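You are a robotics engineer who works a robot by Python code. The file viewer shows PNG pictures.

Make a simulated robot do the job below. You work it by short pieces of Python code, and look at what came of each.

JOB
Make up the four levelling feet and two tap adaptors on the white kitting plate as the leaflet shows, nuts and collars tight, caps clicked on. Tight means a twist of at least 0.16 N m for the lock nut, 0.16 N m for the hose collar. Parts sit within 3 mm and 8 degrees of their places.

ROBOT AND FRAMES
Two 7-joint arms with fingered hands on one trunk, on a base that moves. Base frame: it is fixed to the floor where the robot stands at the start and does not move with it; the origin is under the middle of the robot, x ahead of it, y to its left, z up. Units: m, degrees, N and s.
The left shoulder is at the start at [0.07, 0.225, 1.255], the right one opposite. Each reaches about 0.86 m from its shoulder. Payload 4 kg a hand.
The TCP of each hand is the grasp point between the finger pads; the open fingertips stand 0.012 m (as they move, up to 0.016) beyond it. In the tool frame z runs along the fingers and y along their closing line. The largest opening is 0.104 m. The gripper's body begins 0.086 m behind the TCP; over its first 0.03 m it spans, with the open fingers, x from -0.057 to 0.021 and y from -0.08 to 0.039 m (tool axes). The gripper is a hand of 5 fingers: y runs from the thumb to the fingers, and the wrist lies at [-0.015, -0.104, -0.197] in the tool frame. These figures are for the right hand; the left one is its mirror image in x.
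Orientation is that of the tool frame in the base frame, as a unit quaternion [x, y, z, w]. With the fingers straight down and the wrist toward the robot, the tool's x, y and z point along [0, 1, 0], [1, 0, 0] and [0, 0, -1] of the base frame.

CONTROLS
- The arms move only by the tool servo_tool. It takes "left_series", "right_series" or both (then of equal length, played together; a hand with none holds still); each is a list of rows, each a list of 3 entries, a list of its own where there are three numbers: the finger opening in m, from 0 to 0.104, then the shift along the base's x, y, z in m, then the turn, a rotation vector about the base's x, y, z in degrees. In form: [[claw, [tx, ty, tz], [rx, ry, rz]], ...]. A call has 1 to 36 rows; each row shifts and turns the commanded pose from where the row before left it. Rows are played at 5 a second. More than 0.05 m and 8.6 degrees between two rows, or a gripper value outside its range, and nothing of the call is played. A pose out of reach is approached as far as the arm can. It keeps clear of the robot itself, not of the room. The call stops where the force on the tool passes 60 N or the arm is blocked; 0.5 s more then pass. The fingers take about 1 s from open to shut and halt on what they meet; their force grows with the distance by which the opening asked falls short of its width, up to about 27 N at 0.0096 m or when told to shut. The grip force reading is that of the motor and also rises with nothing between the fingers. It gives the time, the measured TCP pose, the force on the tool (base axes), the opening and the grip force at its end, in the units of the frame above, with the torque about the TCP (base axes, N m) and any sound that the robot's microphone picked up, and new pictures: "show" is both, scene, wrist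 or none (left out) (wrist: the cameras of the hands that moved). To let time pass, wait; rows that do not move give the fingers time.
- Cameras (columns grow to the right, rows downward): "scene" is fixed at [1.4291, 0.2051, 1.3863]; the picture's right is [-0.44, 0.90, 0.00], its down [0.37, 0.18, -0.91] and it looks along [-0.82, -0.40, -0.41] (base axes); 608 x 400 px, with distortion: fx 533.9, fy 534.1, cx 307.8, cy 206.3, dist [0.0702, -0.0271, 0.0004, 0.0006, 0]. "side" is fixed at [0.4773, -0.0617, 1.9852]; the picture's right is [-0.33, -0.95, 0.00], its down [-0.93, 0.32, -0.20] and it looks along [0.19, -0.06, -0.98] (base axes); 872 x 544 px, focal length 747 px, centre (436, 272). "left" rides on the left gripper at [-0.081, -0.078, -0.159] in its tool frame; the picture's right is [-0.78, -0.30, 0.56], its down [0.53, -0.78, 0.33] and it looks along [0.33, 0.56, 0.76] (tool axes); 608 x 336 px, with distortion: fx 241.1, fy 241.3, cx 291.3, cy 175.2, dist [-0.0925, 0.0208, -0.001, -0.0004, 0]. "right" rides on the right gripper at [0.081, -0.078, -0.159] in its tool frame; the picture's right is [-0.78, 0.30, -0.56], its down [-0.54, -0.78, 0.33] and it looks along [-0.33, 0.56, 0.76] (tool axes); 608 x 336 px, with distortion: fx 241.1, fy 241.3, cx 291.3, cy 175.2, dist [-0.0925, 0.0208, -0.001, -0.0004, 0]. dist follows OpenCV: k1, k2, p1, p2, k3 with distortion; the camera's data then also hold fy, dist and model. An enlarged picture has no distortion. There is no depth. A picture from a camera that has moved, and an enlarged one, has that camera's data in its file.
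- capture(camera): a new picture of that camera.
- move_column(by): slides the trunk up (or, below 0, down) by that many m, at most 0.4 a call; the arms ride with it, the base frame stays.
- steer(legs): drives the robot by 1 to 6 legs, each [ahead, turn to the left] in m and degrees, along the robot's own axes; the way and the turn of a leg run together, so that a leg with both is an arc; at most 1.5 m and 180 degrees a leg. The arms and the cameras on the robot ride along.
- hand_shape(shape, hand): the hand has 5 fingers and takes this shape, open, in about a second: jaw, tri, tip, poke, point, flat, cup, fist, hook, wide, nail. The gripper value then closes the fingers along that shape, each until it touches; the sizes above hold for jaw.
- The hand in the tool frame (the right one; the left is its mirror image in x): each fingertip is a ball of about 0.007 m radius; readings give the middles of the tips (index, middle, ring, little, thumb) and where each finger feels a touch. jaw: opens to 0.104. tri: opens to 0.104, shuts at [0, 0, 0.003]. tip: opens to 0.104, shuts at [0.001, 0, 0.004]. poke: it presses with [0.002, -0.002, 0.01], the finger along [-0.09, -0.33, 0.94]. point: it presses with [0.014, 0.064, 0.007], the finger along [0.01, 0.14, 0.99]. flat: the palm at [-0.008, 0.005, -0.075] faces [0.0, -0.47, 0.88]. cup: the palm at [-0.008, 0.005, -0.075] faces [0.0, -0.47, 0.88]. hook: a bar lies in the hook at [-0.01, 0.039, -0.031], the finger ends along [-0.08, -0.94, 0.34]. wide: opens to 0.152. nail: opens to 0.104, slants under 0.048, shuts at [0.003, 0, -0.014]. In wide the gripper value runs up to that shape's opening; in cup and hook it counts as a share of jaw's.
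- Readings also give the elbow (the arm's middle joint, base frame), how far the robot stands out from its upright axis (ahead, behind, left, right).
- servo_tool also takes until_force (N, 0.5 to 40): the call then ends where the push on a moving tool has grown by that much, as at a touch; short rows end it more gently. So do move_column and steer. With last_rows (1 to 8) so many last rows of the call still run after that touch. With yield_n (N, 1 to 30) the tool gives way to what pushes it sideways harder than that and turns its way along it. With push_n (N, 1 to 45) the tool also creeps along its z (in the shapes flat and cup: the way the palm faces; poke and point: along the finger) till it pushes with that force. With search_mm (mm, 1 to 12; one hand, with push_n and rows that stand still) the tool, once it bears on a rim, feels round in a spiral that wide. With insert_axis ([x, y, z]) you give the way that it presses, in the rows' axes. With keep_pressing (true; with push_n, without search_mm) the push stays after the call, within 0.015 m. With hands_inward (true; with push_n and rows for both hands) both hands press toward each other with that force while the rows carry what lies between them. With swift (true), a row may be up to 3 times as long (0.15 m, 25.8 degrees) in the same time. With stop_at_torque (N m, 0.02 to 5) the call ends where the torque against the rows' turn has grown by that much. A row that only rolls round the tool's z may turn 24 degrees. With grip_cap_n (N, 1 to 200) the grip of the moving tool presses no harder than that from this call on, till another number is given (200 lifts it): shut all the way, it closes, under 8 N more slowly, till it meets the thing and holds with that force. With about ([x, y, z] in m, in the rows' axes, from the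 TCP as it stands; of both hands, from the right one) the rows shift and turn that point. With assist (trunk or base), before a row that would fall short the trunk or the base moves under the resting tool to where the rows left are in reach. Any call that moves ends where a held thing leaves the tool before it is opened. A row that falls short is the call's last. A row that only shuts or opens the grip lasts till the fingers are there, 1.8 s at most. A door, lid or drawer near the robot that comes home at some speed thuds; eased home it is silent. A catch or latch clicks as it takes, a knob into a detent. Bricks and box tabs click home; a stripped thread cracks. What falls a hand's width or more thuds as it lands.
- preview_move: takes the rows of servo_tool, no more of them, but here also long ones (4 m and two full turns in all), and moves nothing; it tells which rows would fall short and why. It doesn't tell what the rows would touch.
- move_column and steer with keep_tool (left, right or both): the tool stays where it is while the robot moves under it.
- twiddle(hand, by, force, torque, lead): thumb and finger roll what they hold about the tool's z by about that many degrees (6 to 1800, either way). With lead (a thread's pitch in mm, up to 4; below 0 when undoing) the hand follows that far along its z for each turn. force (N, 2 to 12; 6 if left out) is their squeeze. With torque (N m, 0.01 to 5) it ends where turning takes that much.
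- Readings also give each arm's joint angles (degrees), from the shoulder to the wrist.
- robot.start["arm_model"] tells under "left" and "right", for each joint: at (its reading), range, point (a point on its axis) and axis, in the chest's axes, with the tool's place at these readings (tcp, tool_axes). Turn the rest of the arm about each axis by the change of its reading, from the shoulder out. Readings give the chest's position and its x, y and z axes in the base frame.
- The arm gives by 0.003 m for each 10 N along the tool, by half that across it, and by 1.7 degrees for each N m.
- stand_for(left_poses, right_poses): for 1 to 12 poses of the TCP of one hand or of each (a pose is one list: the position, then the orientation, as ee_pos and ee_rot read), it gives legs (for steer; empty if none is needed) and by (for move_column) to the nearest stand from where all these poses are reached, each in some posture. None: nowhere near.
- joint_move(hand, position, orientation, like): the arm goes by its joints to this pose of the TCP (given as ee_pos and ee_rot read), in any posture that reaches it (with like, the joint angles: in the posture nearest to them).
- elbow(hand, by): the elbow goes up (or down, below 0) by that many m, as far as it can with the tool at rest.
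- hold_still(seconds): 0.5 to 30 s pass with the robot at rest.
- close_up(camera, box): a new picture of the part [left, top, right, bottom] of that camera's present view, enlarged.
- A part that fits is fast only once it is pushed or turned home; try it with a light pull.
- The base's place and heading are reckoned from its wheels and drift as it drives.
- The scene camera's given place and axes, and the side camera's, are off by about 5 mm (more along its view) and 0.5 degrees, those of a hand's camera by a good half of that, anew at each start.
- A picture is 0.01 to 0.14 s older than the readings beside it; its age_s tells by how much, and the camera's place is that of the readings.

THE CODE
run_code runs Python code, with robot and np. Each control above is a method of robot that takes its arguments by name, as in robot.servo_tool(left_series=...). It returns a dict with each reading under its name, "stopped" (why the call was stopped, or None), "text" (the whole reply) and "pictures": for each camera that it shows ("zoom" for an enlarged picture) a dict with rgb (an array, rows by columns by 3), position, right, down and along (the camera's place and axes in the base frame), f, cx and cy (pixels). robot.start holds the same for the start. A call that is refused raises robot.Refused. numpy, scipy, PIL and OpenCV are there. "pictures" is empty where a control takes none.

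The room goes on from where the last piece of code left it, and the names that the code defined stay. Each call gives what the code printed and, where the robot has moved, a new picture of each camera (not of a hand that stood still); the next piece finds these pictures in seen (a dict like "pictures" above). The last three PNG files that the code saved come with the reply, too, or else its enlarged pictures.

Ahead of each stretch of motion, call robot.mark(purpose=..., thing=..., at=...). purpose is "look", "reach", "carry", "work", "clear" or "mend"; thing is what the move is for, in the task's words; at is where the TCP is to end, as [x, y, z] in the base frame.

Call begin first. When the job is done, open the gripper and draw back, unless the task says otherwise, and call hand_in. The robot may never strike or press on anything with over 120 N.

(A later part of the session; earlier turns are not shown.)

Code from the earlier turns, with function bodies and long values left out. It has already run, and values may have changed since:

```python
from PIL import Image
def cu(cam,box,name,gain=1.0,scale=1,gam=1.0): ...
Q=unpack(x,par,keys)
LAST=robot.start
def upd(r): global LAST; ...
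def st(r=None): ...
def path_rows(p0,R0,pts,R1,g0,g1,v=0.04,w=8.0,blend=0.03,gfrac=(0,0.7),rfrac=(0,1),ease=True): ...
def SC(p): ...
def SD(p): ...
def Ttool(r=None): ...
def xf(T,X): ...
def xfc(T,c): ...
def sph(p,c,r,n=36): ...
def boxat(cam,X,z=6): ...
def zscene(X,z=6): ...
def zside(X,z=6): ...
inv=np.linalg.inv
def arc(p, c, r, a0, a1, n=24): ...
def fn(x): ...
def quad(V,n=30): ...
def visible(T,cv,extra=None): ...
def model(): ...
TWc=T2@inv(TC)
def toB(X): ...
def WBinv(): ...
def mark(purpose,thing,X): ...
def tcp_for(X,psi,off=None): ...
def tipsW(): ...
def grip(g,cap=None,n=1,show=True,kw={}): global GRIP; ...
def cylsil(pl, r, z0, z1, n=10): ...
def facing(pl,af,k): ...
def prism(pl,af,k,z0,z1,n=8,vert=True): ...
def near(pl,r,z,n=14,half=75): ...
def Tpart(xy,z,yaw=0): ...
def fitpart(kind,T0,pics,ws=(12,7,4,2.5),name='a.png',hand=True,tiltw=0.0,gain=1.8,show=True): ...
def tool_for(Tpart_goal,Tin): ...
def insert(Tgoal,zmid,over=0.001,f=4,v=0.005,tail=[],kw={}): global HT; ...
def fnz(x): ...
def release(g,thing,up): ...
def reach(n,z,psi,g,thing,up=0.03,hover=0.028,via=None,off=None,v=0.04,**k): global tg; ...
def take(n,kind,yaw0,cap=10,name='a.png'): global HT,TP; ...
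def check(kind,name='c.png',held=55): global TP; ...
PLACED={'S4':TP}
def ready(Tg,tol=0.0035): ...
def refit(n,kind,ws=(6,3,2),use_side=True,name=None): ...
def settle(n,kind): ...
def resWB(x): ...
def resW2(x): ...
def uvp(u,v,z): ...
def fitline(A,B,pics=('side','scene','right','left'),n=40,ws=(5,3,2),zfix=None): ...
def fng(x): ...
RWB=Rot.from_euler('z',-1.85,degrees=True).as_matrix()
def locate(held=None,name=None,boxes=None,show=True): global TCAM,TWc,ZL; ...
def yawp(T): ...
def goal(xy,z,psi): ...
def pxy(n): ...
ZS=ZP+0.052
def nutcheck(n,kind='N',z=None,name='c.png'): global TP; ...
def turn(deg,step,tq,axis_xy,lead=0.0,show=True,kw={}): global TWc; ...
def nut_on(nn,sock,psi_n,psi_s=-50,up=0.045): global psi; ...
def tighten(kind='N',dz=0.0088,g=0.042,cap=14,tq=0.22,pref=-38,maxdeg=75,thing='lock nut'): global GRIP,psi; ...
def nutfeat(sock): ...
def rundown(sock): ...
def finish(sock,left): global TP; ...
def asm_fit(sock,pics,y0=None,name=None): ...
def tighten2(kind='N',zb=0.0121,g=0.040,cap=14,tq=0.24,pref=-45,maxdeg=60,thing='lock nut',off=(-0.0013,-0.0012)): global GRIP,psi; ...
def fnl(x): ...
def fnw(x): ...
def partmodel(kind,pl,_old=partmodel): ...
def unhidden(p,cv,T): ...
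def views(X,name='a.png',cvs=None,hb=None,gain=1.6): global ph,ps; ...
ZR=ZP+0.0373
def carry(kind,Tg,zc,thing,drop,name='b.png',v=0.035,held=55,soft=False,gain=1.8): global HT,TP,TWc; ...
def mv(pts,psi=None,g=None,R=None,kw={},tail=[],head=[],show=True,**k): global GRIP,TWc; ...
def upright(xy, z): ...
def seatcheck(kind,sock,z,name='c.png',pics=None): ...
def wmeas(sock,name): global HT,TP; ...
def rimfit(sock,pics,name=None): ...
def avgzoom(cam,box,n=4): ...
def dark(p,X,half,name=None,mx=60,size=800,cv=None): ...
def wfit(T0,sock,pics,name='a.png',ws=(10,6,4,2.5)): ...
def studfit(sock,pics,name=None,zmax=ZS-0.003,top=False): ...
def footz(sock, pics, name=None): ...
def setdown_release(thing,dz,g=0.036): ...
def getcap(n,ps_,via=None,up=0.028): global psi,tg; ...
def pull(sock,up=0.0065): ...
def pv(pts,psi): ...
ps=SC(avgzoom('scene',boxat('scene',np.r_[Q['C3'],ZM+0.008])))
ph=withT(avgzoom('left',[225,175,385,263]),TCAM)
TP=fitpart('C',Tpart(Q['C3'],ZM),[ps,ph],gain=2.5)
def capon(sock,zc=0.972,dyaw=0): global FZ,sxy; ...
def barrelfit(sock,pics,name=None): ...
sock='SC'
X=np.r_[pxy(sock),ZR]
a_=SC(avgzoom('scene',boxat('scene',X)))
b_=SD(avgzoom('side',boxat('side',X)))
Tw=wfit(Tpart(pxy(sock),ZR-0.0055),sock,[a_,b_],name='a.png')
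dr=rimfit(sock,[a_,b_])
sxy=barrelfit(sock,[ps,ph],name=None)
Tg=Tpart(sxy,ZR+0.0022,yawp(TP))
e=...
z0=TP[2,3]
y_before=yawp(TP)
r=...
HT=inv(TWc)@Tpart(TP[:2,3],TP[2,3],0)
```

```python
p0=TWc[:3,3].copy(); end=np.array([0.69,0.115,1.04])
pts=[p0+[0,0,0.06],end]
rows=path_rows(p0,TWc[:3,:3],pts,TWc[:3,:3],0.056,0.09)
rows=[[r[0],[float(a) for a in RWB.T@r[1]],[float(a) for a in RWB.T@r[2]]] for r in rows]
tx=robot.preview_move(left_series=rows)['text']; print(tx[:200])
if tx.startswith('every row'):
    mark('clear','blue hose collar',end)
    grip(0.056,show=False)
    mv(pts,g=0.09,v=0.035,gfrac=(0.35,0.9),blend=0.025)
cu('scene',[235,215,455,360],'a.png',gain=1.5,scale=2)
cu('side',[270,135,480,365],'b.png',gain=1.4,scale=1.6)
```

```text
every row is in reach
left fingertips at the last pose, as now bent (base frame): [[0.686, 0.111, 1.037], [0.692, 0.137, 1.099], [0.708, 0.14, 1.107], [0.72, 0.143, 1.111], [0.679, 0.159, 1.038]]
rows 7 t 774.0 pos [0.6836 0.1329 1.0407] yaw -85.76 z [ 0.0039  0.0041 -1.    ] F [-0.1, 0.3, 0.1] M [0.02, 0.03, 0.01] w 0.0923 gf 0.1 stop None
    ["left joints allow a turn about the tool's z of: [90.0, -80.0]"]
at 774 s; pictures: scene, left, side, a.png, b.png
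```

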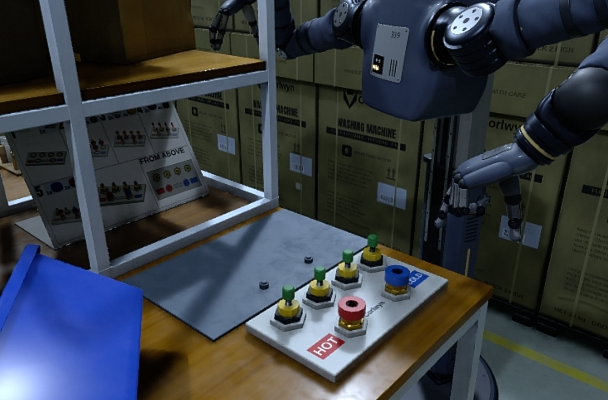

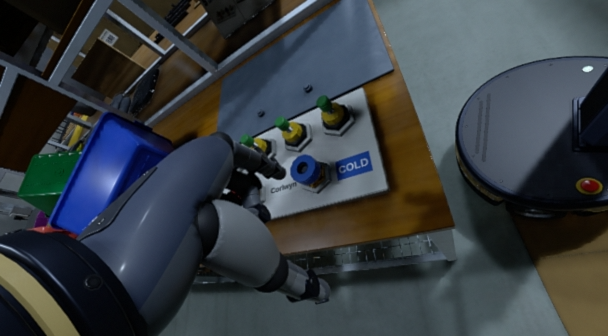

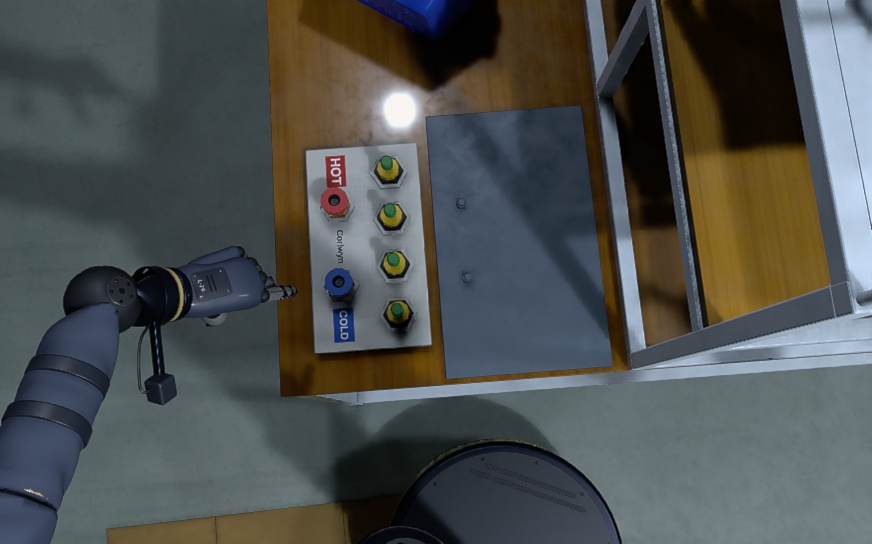

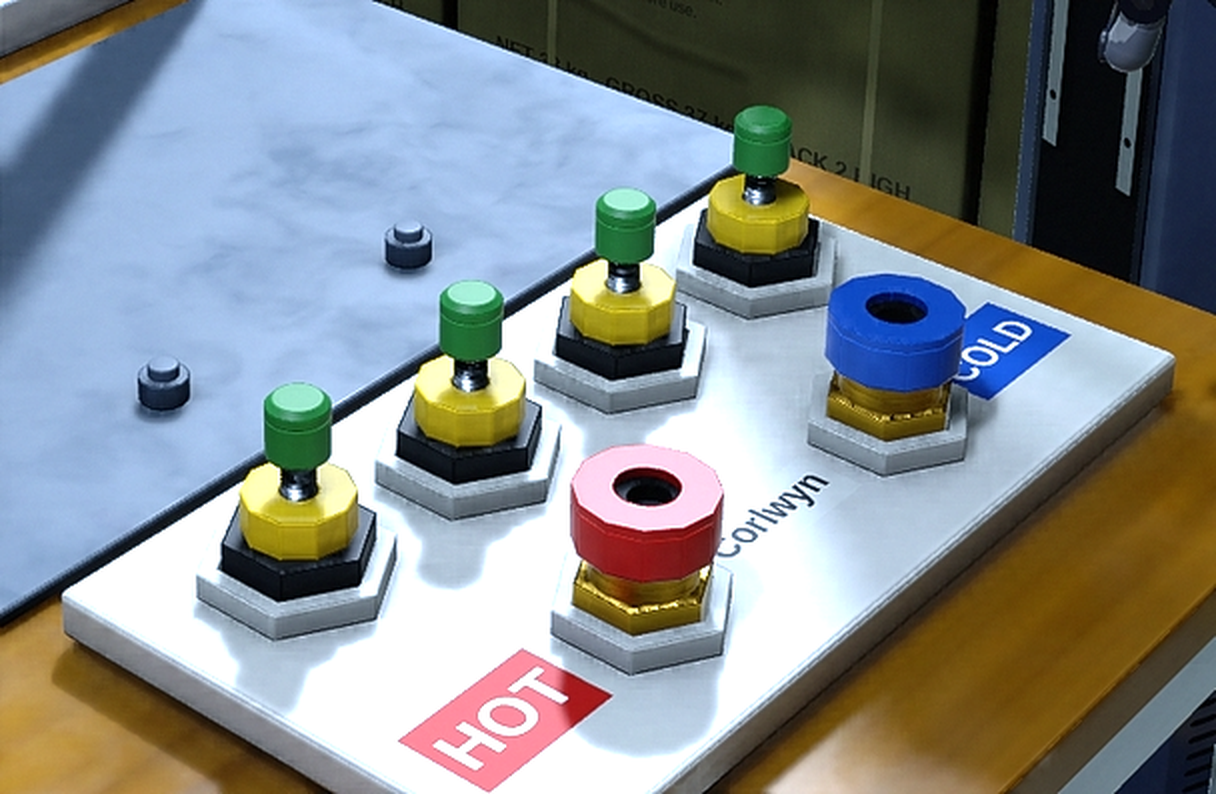

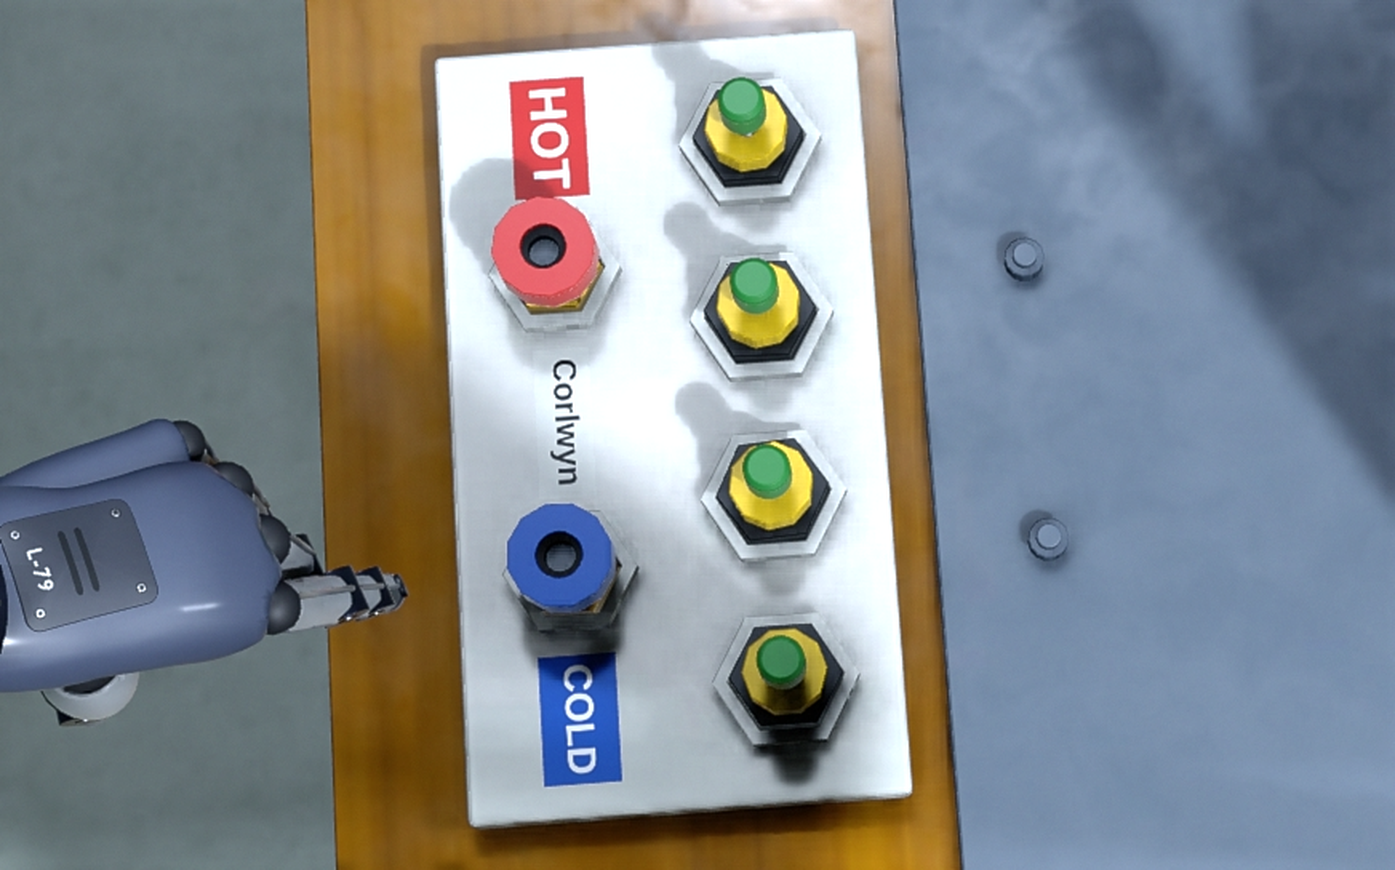

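```python
for s_ in ['S1','S2','S3','S4']:
    X=np.r_[pxy(s_),0.935]; pics=[zscene(X),zside(X)]
    d=asm_fit(s_,pics) if False else None
    Tn_=footz(s_,pics)
    T=fitpart('C',Tpart(Tn_[:2,3],ZS-0.0122),pics,ws=(7,4,2.5),name=None,hand=False,show=False)
    print('  ',s_,'cap on mm %.1f'%((ZS-T[2,3])*1e3),'off socket',((T[:2,3]-Q[s_])*1e3).round(1),'tilt',np.degrees(T[:2,2]).round(1))
for s_,y in [('SH',4.4),('SC',12.2)]:
    X=np.r_[pxy(s_),0.935]; pics=[zscene(X),zside(X)]
    T=fitpart('K',Tpart(pxy(s_),ZR-0.0127,y),pics,ws=(7,4,2.5),name=None,hand=False,show=False)
    print(s_,'collar on mm %.1f'%((ZR-T[2,3])*1e3),'off socket',((T[:2,3]-Q[s_])*1e3).round(1),'tilt',np.degrees(T[:2,2]).round(1),'yaw %.1f'%yawp(T))
s0=robot.start['pictures']
n1=robot.capture(camera='scene')['pictures']['scene']['rgb']; n2=robot.capture(camera='side')['pictures']['side']['rgb']
Image.fromarray(np.hstack([s0['scene']['rgb'],n1]).astype(np.uint8)).save('a.png')
Image.fromarray(np.hstack([s0['side']['rgb'],n2]).astype(np.uint8)).save('b.png')
cu('scene',[95,120,215,215],'c.png',gain=2.6,scale=2)
```

```text
nut bottom over ZH mm 0.66 xy [0.1 0.6] med 0.19 fr 0.86
   S1 cap on mm 11.8 off socket [-0.6  0.5] tilt [2.  0.1]
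nut bottom over ZH mm 0.65 xy [-0.4  0.7] med 0.21 fr 0.87
   S2 cap on mm 12.3 off socket [-0.1  0.2] tilt [ 2.  -0.3]
nut bottom over ZH mm 0.67 xy [-0.5  0.2] med 0.25 fr 0.87
   S3 cap on mm 12.2 off socket [-0.  0.] tilt [ 1.4 -0.5]
nut bottom over ZH mm 0.37 xy [ 0.2 -0.3] med 0.22 fr 0.92
   S4 cap on mm 12.2 off socket [-0.2 -0.5] tilt [ 1.  -0.1]
SH collar on mm 12.9 off socket [ 0.1 -0. ] tilt [ 0.1 -0.1] yaw 4.7
SC collar on mm 13.0 off socket [ 0.1 -0. ] tilt [ 0.1 -0. ] yaw 12.3
at 774 s; pictures: a.png, b.png, c.png
```

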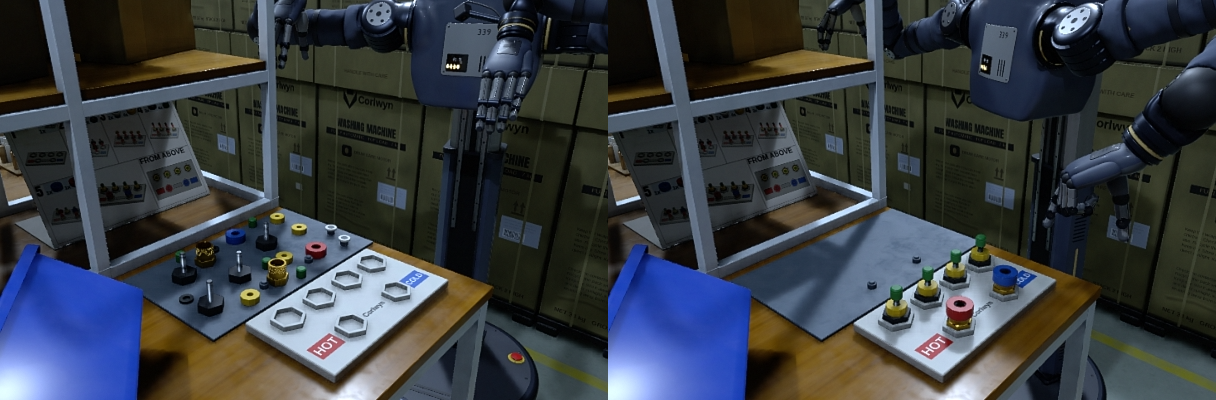

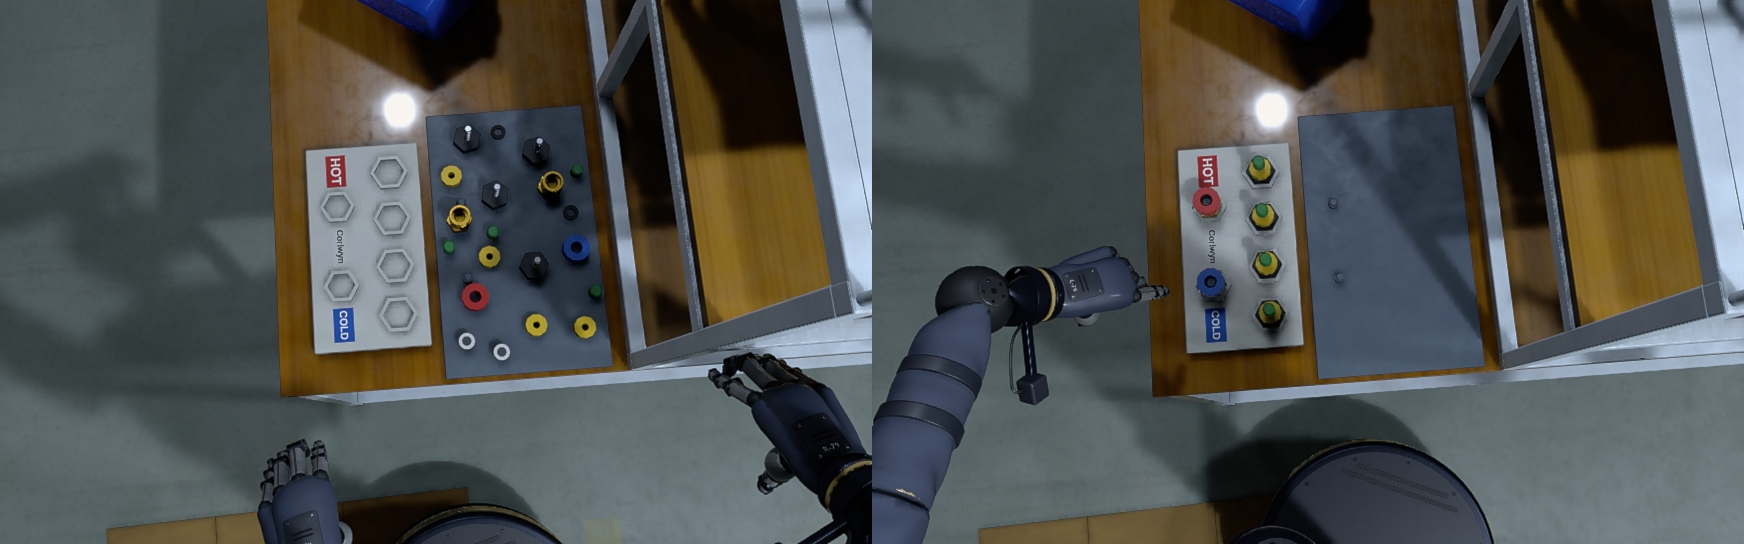

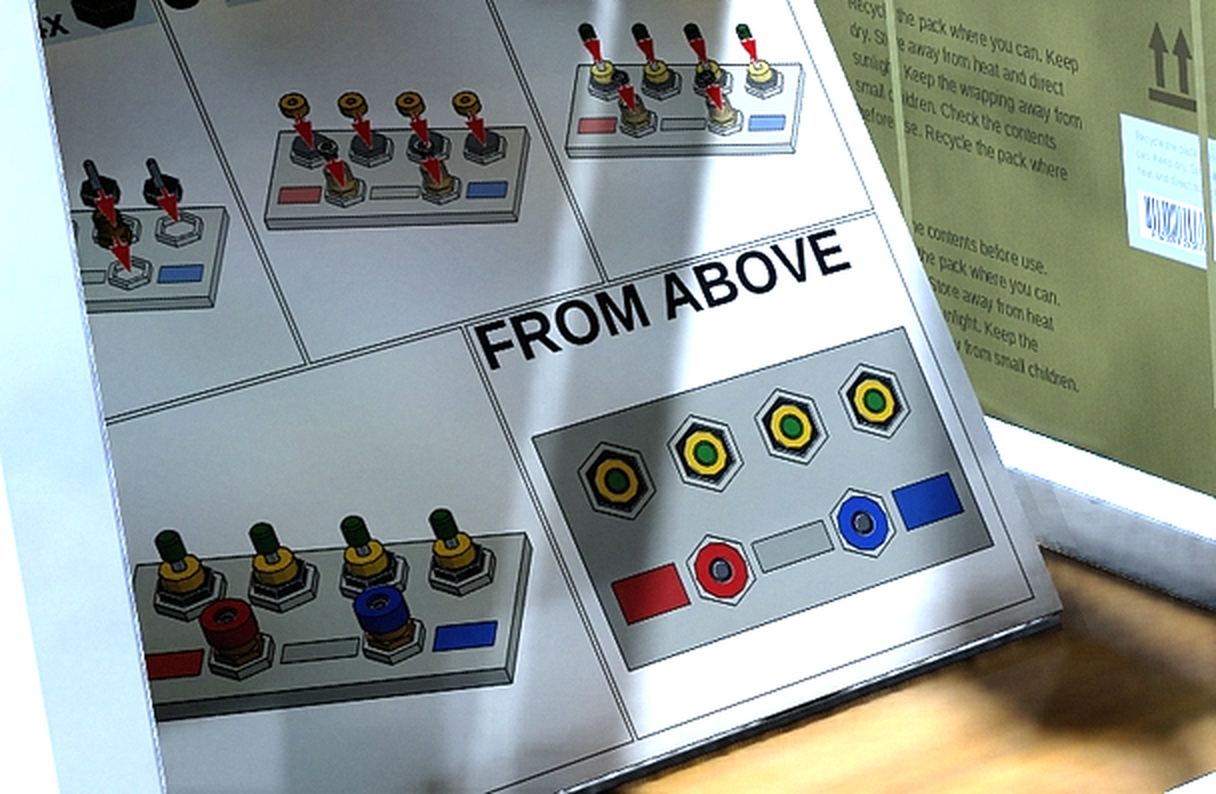

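Request:
hand_in()

```text
Handed in.
```

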